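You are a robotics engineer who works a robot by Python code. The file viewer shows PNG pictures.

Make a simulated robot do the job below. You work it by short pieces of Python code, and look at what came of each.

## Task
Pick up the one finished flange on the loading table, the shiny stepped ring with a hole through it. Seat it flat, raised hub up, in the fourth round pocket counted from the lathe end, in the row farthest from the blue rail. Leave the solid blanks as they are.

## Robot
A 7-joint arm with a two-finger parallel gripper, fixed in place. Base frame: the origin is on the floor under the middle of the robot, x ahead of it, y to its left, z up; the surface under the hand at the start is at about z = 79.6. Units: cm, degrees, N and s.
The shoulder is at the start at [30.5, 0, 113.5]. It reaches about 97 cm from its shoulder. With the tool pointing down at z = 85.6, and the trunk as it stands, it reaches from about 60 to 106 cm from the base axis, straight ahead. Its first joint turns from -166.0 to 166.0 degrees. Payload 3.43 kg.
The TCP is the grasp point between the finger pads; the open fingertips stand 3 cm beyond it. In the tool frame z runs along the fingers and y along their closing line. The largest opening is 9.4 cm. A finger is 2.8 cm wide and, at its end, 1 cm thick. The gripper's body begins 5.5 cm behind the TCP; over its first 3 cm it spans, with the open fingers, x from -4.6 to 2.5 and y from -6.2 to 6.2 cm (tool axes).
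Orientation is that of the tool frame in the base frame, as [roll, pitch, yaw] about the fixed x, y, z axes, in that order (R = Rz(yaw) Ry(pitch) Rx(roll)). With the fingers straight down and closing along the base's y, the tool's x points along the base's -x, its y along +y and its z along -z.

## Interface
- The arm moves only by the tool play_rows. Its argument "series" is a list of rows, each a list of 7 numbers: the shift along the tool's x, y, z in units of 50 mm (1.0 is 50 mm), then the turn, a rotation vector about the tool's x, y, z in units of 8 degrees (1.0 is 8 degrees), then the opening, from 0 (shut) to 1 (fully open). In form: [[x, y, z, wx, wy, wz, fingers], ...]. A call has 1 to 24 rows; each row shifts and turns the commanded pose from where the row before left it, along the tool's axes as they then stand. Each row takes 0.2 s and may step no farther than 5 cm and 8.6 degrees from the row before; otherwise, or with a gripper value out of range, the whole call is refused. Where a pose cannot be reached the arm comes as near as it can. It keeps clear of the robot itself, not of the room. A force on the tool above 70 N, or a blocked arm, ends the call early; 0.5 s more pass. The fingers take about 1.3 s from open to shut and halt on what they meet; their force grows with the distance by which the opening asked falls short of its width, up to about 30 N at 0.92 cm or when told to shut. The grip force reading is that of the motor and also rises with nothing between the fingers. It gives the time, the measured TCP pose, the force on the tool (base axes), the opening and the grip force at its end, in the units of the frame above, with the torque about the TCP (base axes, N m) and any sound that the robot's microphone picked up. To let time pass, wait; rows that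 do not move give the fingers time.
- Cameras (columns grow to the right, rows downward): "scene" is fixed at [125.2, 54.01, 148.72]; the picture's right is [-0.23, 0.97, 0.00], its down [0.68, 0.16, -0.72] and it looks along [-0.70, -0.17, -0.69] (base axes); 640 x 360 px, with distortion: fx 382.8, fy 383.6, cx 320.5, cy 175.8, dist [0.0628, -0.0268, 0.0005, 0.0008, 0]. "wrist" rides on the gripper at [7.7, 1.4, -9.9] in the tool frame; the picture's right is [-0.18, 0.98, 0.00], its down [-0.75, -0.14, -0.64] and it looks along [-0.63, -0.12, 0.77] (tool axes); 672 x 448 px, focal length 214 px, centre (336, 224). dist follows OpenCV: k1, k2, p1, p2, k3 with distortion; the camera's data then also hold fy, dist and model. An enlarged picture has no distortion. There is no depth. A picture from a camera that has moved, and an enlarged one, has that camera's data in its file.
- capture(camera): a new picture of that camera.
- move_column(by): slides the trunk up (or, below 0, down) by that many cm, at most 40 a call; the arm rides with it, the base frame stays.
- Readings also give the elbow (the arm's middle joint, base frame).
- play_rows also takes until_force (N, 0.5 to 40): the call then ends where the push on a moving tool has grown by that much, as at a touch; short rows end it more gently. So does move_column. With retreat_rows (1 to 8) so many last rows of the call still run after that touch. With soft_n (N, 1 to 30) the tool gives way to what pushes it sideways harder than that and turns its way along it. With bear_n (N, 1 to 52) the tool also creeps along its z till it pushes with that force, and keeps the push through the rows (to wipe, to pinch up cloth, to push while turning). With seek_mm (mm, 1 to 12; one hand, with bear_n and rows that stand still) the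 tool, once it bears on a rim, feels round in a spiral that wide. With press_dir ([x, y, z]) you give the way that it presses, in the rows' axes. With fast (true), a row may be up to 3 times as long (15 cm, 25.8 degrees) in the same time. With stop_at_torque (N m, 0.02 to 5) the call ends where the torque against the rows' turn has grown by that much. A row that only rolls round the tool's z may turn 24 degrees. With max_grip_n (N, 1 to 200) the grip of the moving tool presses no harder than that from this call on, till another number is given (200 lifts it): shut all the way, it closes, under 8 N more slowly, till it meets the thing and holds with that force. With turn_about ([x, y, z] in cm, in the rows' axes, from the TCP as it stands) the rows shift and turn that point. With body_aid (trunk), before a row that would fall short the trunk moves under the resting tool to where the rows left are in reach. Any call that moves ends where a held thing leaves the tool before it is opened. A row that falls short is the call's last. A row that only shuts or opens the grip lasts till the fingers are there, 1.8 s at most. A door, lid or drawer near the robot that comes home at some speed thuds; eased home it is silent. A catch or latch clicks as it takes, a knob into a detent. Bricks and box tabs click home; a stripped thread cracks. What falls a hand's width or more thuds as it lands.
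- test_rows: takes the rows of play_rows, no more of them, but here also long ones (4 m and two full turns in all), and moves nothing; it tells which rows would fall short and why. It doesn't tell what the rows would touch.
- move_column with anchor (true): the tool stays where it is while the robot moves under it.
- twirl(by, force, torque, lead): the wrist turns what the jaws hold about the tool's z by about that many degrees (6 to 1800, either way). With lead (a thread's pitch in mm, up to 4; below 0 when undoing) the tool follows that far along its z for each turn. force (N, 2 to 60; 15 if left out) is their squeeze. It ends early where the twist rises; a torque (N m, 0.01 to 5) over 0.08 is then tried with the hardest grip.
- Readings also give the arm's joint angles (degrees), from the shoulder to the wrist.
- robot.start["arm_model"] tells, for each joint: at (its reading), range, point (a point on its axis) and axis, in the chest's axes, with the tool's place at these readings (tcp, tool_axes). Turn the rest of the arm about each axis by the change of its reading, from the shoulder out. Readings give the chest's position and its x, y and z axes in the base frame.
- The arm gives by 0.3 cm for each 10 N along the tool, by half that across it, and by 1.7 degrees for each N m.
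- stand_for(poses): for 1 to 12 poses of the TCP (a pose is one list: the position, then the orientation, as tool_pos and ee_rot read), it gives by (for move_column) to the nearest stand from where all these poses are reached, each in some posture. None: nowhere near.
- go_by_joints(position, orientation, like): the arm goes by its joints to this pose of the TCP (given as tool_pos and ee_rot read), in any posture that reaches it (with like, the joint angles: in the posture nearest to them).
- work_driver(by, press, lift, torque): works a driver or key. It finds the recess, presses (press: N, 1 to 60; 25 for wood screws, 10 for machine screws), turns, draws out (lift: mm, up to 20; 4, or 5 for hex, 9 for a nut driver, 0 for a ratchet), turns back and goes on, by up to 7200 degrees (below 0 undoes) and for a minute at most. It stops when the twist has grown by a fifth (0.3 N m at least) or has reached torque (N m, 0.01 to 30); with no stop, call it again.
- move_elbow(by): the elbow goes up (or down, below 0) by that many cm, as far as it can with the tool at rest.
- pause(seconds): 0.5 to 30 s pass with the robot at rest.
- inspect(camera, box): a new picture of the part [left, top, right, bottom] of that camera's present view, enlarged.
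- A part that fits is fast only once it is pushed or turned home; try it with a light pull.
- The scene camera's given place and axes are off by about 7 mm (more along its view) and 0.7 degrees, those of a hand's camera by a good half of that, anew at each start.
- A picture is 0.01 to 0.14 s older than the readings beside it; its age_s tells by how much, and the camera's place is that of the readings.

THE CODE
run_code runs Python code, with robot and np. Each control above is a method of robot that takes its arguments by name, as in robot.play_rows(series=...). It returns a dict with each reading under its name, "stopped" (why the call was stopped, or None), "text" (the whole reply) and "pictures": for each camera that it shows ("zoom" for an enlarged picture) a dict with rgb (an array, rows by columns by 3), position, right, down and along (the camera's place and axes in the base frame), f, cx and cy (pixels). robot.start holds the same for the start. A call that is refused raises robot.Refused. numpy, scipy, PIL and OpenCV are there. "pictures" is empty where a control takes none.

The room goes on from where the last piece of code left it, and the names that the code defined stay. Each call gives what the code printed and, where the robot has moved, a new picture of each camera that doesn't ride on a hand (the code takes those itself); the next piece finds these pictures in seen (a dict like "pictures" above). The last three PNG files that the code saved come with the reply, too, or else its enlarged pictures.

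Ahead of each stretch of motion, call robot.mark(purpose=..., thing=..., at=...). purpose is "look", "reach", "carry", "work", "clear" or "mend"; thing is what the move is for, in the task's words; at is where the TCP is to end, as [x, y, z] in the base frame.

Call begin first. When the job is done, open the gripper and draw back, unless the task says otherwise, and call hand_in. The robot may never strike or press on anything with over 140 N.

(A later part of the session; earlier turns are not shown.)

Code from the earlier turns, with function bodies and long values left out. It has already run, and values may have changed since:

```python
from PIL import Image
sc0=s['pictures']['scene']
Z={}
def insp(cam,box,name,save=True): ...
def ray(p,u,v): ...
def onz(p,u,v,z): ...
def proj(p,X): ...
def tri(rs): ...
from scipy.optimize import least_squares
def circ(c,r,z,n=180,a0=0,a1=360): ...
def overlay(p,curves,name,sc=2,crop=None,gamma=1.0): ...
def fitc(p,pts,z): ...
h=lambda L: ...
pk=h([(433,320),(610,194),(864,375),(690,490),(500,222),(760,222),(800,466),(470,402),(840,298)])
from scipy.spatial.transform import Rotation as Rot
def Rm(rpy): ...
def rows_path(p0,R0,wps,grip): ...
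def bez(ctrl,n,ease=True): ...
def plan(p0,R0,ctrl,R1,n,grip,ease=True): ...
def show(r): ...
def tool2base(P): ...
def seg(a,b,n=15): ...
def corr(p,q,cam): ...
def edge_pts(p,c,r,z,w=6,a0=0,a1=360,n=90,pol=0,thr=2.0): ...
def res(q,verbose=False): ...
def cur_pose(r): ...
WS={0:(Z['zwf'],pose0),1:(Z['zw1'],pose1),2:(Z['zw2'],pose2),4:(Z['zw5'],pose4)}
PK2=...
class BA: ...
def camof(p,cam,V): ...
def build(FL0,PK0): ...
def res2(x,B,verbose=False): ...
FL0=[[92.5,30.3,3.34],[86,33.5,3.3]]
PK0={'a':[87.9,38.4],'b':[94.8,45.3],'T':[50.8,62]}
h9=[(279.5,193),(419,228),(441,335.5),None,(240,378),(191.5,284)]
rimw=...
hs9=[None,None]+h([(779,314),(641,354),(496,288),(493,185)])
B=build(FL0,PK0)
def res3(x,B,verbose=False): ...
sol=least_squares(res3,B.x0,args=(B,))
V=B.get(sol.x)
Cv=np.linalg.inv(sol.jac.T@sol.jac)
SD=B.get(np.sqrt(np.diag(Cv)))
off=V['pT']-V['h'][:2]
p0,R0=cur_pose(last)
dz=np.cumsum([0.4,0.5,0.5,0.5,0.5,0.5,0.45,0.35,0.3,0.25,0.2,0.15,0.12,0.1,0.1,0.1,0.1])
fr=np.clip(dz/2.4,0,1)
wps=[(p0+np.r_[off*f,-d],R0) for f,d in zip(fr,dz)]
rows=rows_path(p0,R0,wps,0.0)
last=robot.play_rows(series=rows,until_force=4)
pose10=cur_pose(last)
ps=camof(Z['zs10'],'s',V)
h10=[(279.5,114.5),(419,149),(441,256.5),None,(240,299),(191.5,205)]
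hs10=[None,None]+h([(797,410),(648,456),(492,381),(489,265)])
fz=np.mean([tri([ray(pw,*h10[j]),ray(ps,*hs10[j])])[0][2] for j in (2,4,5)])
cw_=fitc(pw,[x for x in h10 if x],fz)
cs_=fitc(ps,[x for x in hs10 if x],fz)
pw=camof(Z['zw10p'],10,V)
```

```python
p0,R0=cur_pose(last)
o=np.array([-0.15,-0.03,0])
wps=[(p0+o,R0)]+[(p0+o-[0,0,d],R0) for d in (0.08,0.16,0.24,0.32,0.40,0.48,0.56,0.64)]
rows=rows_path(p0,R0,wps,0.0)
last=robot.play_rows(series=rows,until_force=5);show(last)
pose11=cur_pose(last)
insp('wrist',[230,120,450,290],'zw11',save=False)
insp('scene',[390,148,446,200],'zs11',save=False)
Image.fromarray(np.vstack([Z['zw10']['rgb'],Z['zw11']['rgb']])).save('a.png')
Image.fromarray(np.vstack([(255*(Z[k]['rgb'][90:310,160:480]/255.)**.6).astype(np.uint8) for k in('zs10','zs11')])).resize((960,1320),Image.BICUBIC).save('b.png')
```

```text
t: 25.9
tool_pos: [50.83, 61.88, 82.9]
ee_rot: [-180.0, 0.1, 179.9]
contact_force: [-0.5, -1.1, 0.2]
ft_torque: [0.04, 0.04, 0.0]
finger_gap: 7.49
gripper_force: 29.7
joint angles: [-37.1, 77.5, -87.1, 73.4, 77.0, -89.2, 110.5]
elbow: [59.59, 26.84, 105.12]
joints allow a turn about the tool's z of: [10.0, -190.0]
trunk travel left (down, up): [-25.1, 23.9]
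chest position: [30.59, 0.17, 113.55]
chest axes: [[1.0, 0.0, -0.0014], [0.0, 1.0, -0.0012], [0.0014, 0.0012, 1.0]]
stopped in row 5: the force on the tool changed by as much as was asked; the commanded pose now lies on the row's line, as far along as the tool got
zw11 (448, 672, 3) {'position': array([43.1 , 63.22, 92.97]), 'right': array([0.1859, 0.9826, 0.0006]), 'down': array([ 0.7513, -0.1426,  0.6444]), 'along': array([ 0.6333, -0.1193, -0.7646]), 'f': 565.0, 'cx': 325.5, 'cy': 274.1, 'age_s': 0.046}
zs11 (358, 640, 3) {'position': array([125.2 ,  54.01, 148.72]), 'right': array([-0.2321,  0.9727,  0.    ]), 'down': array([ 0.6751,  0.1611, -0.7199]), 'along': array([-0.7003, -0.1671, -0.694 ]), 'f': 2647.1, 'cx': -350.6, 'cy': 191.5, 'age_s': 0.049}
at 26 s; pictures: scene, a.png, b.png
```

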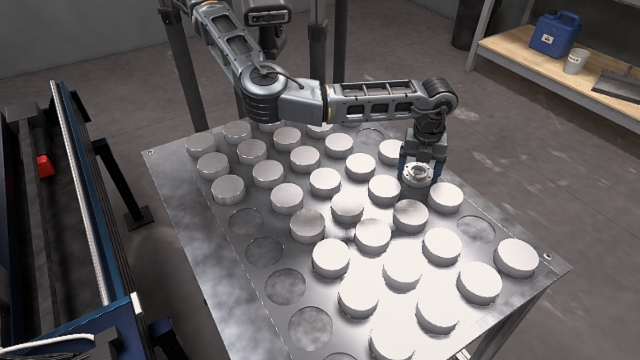

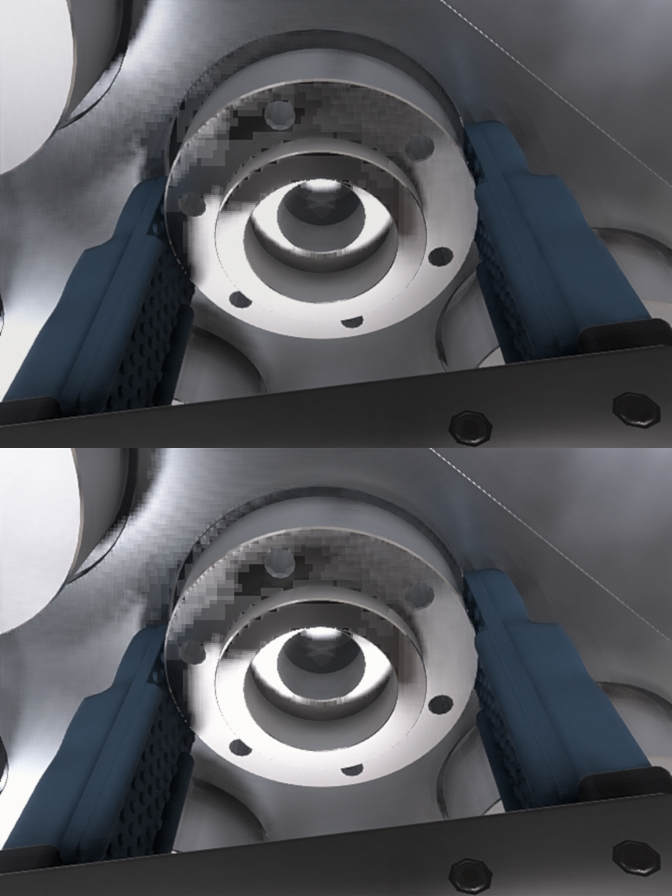

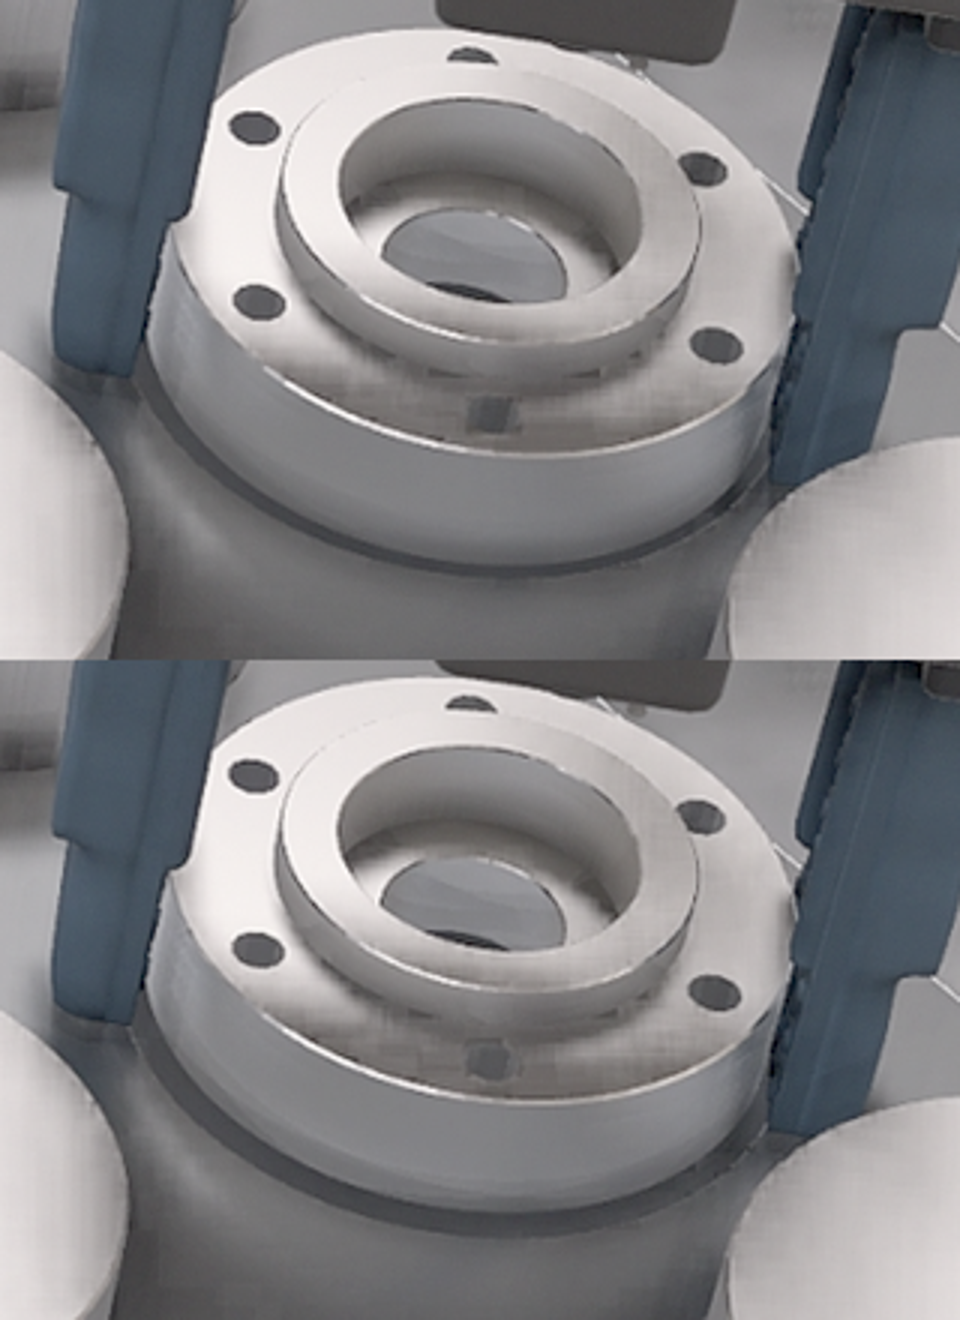

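```python
p0,R0=cur_pose(last)
robot.mark(purpose='clear',thing='the finished flange in its pocket: let go and draw back',at=[float(p0[0]),float(p0[1]),95.0])
last=robot.play_rows(series=[[0,0,0,0,0,0,1.0]]);show(last)
pose12=cur_pose(last)
insp('wrist',[230,120,450,290],'zw12',save=False)
insp('scene',[390,148,446,200],'zs12',save=False)
WS[12]=(Z['zw12'],pose12);V['n12']=np.zeros(6)
cur=[(circ(V['pT'],4.07,V['g'][2],60),'yellow')]
overlay(camof(Z['zw12'],12,V),cur,'a.png',gamma=.7);overlay(camof(Z['zs12'],'s',V),cur,'b.png',gamma=.7)
```

```text
t: 26.9
tool_pos: [50.83, 61.85, 82.91]
ee_rot: [-180.0, 0.0, 179.8]
contact_force: [0.6, -0.2, 0.6]
mean force: [0.19, -0.09, 0.04]
ft_torque: [0.0, -0.02, 0.0]
finger_gap: 9.41
gripper_force: 0.1
joint angles: [-37.1, 77.5, -87.1, 73.5, 77.1, -89.2, 110.4]
elbow: [59.59, 26.84, 105.12]
joints allow a turn about the tool's z of: [10.0, -190.0]
trunk travel left (down, up): [-25.1, 23.9]
chest position: [30.59, 0.17, 113.55]
chest axes: [[1.0, 0.0, -0.0014], [0.0, 1.0, -0.0013], [0.0014, 0.0013, 1.0]]
zw12 (448, 672, 3) {'position': array([43.11, 63.19, 92.98]), 'right': array([ 0.1859,  0.9826, -0.0004]), 'down': array([ 0.752 , -0.142 ,  0.6436]), 'along': array([ 0.6324, -0.1199, -0.7653]), 'f': 565.0, 'cx': 325.5, 'cy': 274.1, 'age_s': 0.017}
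zs12 (358, 640, 3) {'position': array([125.2 ,  54.01, 148.72]), 'right': array([-0.2321,  0.9727,  0.    ]), 'down': array([ 0.6751,  0.1611, -0.7199]), 'along': array([-0.7003, -0.1671, -0.694 ]), 'f': 2647.1, 'cx': -350.6, 'cy': 191.5, 'age_s': 0.021}
at 27 s; pictures: scene, a.png, b.png
```

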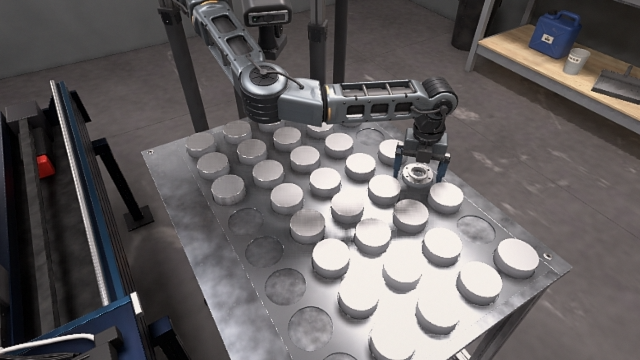

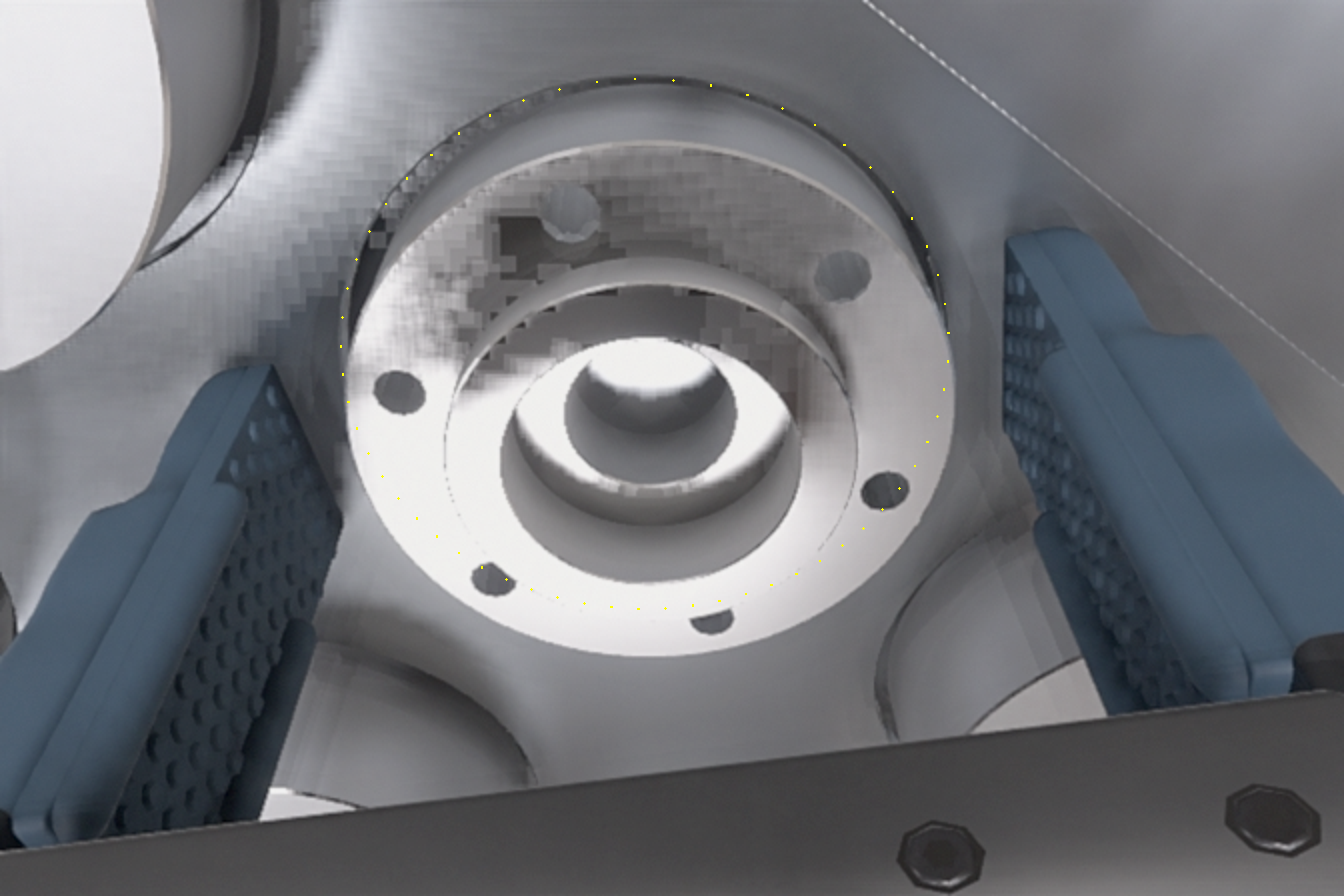

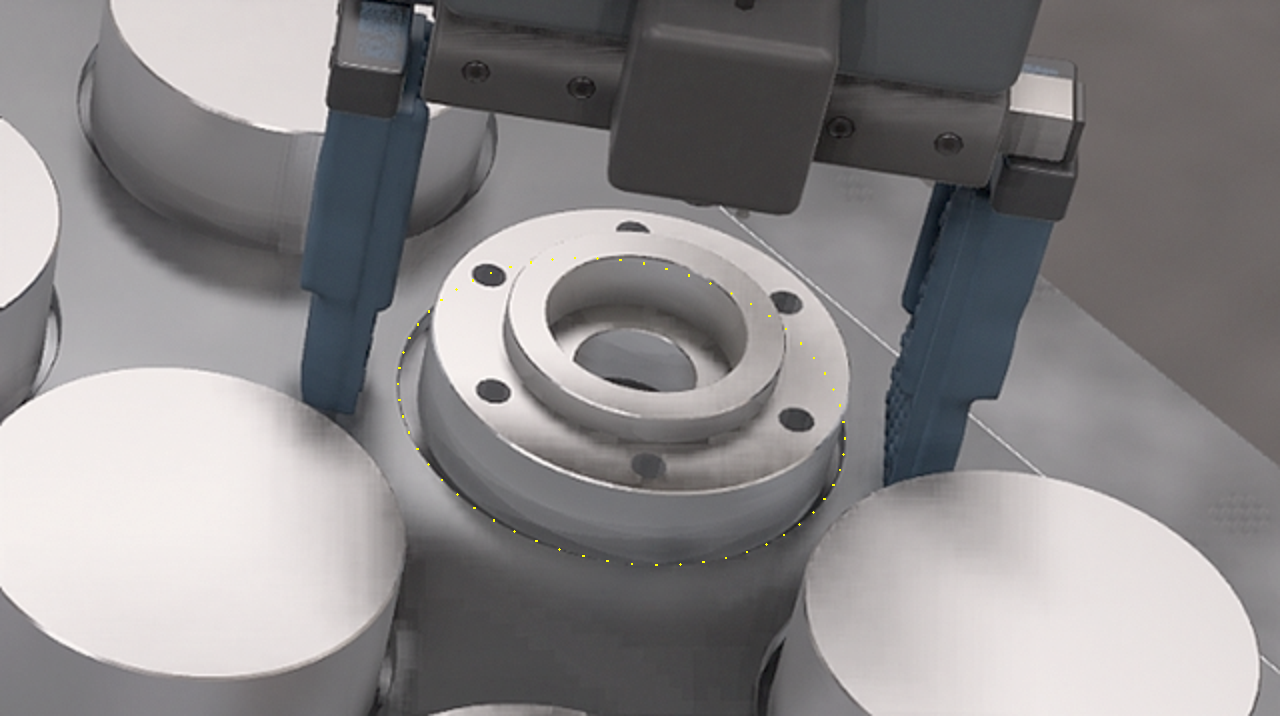

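```python
h12=h([(570,212),(842,276),(885,491),None or (0,0),(493,578),(400,392)])
hs12=[None,None]+h([(796,419),(648,466),(493,391),(488,275)])
pw=camof(Z['zw12'],12,V);ps=camof(Z['zs12'],'s',V)
for j in (2,4,5): print(tri([ray(pw,*h12[j]),ray(ps,*hs12[j])]))
def rf(x):
    a=x[3]-np.radians(60)*np.arange(6);rb=V['g'][1]
    H=np.stack([rb*np.cos(a),rb*np.sin(a),np.zeros(6)],1)@Rot.from_rotvec([x[4],x[5],0],degrees=True).as_matrix().T+x[:3]
    return np.r_[((proj(pw,H[[0,1,2,4,5]])-np.array([h12[j] for j in(0,1,2,4,5)]))*14/pw['f']).ravel(),((proj(ps,H[2:])-np.array(hs12[2:]))*100/ps['f']).ravel()]
f=least_squares(rf,[50.8,61.9,81.2,3.23,0,0]);print('centre, top z, phase, tilt',f.x.round(2),'pocket',V['pT'].round(2),'top z on the plate',V['g'][0].round(2))
if f.x[2]<V['g'][0]-0.25 and np.hypot(*f.x[4:])<1.5:
    p0,R0=cur_pose(last)
    rows=plan(p0,R0,[p0+[0,0,12.5]],R0,8,1.0)
    t=robot.test_rows(series=rows)['text'];print(t)
    if 'every row is in reach' in t:
        last=robot.play_rows(series=rows);show(last)
        insp('scene',[386,150,450,206],'zs13')
        w13=robot.capture(camera='wrist')['pictures']['wrist']
        Image.fromarray(w13['rgb']).resize((1344,896),Image.LANCZOS).save('w13.png')
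        sc=robot.capture(camera='scene')['pictures']['scene']
        Image.fromarray(np.vstack([sc0['rgb'],sc['rgb']])[:,120:600]).resize((960,1440),Image.LANCZOS).save('cmp.png')
```

```text
(array([52.05299409, 64.78526831, 81.18336255]), [np.float64(3.2042418115521036e-05), np.float64(3.204241814325799e-05)])
(array([52.57134319, 59.39813676, 81.1805221 ]), [np.float64(0.005699089437334044), np.float64(0.005699089437326066)])
(array([49.47166361, 59.09278152, 81.18383461]), [np.float64(0.005564337876965257), np.float64(0.0055643378769709255)])
centre, top z, phase, tilt [50.76 61.94 81.18  3.24 -0.06 -0.03] pocket [50.87 61.84] top z on the plate 81.69
every row is in reach
t: 29.0
tool_pos: [50.81, 61.8, 95.46]
ee_rot: [-180.0, 0.0, 179.8]
contact_force: [0.4, 0.7, -0.6]
ft_torque: [-0.01, -0.01, 0.05]
finger_gap: 9.41
gripper_force: 0.0
joint angles: [-38.3, 81.1, -72.9, 75.4, 76.6, -104.0, 110.8]
elbow: [59.76, 27.43, 108.5]
joints allow a turn about the tool's z of: [40.0, 0.0]
trunk travel left (down, up): [-25.1, 23.9]
chest position: [30.65, 0.04, 113.43]
chest axes: [[1.0, 0.0, -0.0014], [0.0, 1.0, -0.0013], [0.0014, 0.0013, 1.0]]
zs13 (358, 640, 3) {'position': array([125.2 ,  54.01, 148.72]), 'right': array([-0.2321,  0.9727,  0.    ]), 'down': array([ 0.6751,  0.1611, -0.7199]), 'along': array([-0.7003, -0.1671, -0.694 ]), 'f': 2460.8, 'cx': -303.1, 'cy': 164.9, 'age_s': 0.049}
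at 29 s; pictures: scene, zs13.png, w13.png, cmp.png
```

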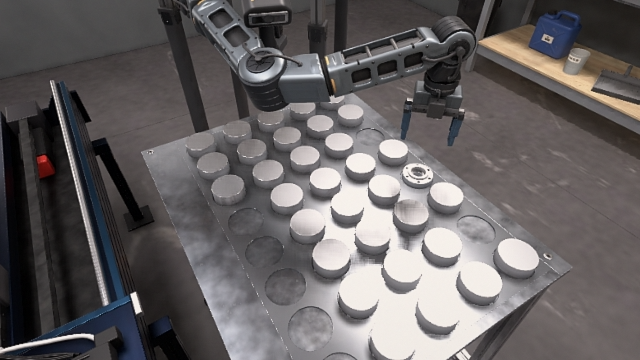

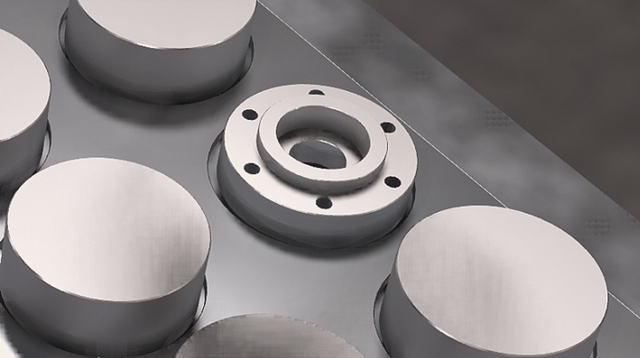

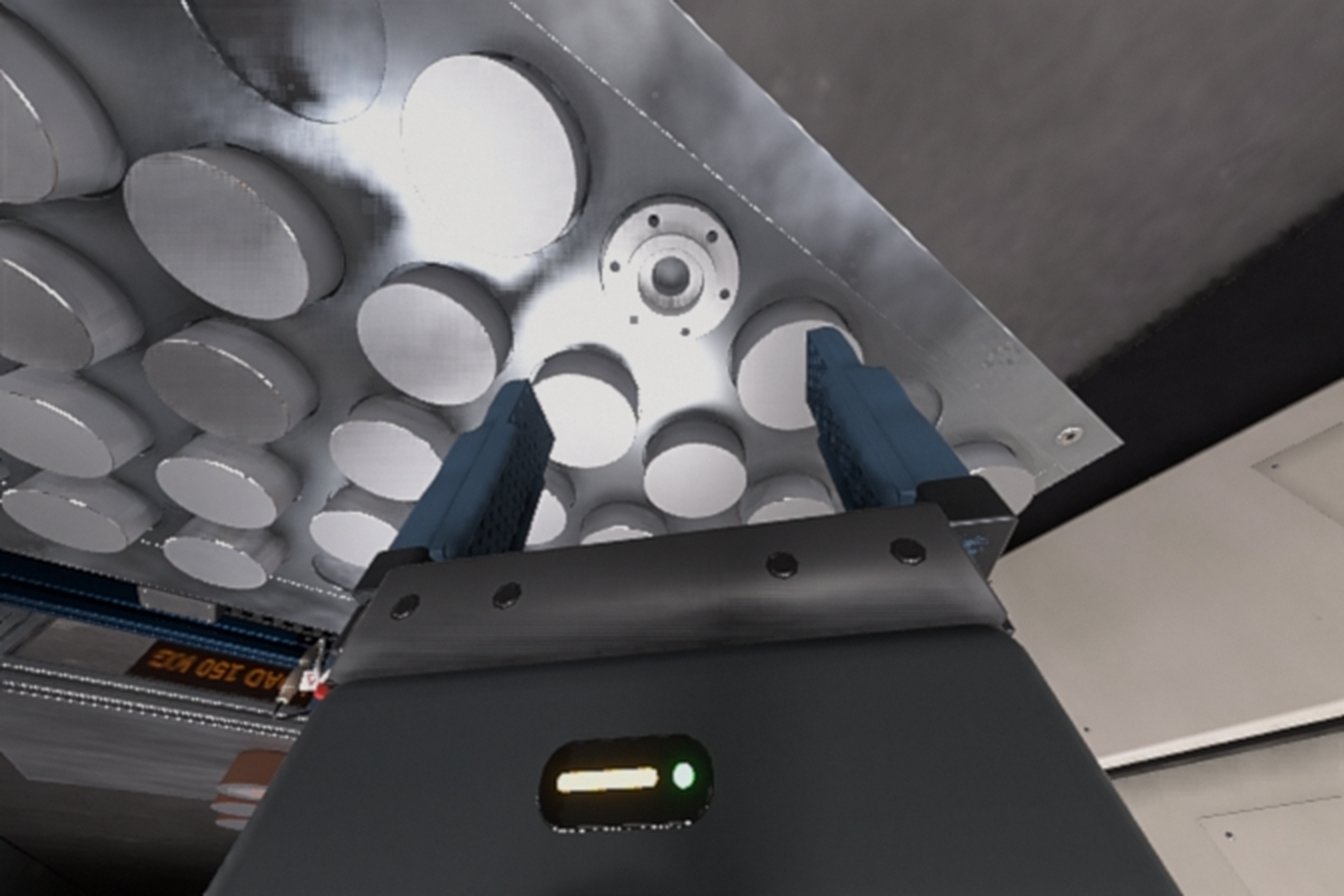

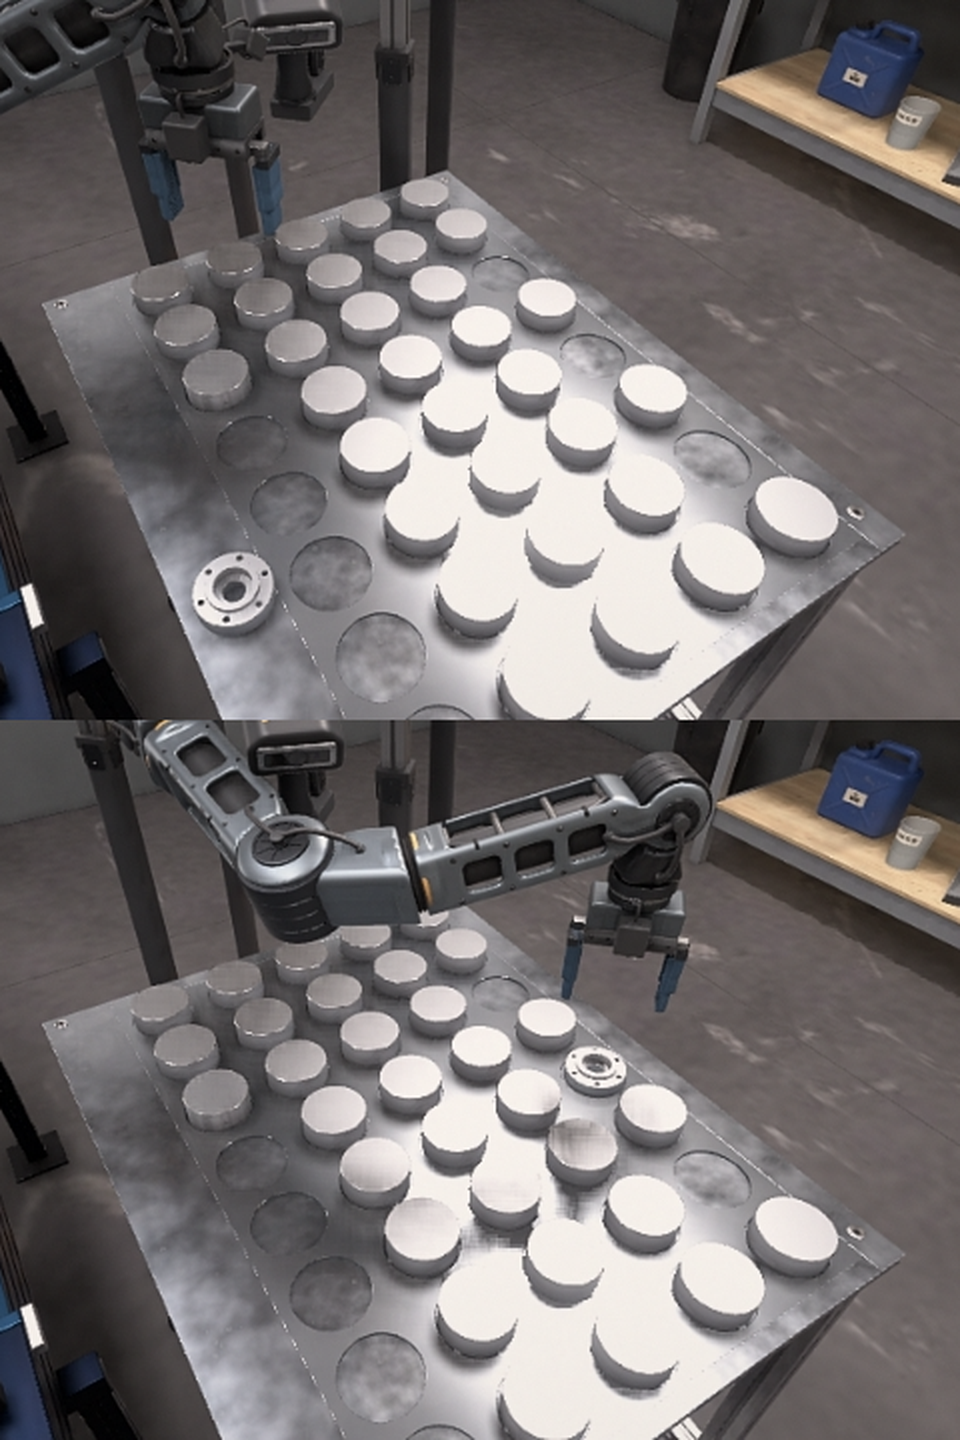

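Request:
hand_in()

```text
Handed in.
```

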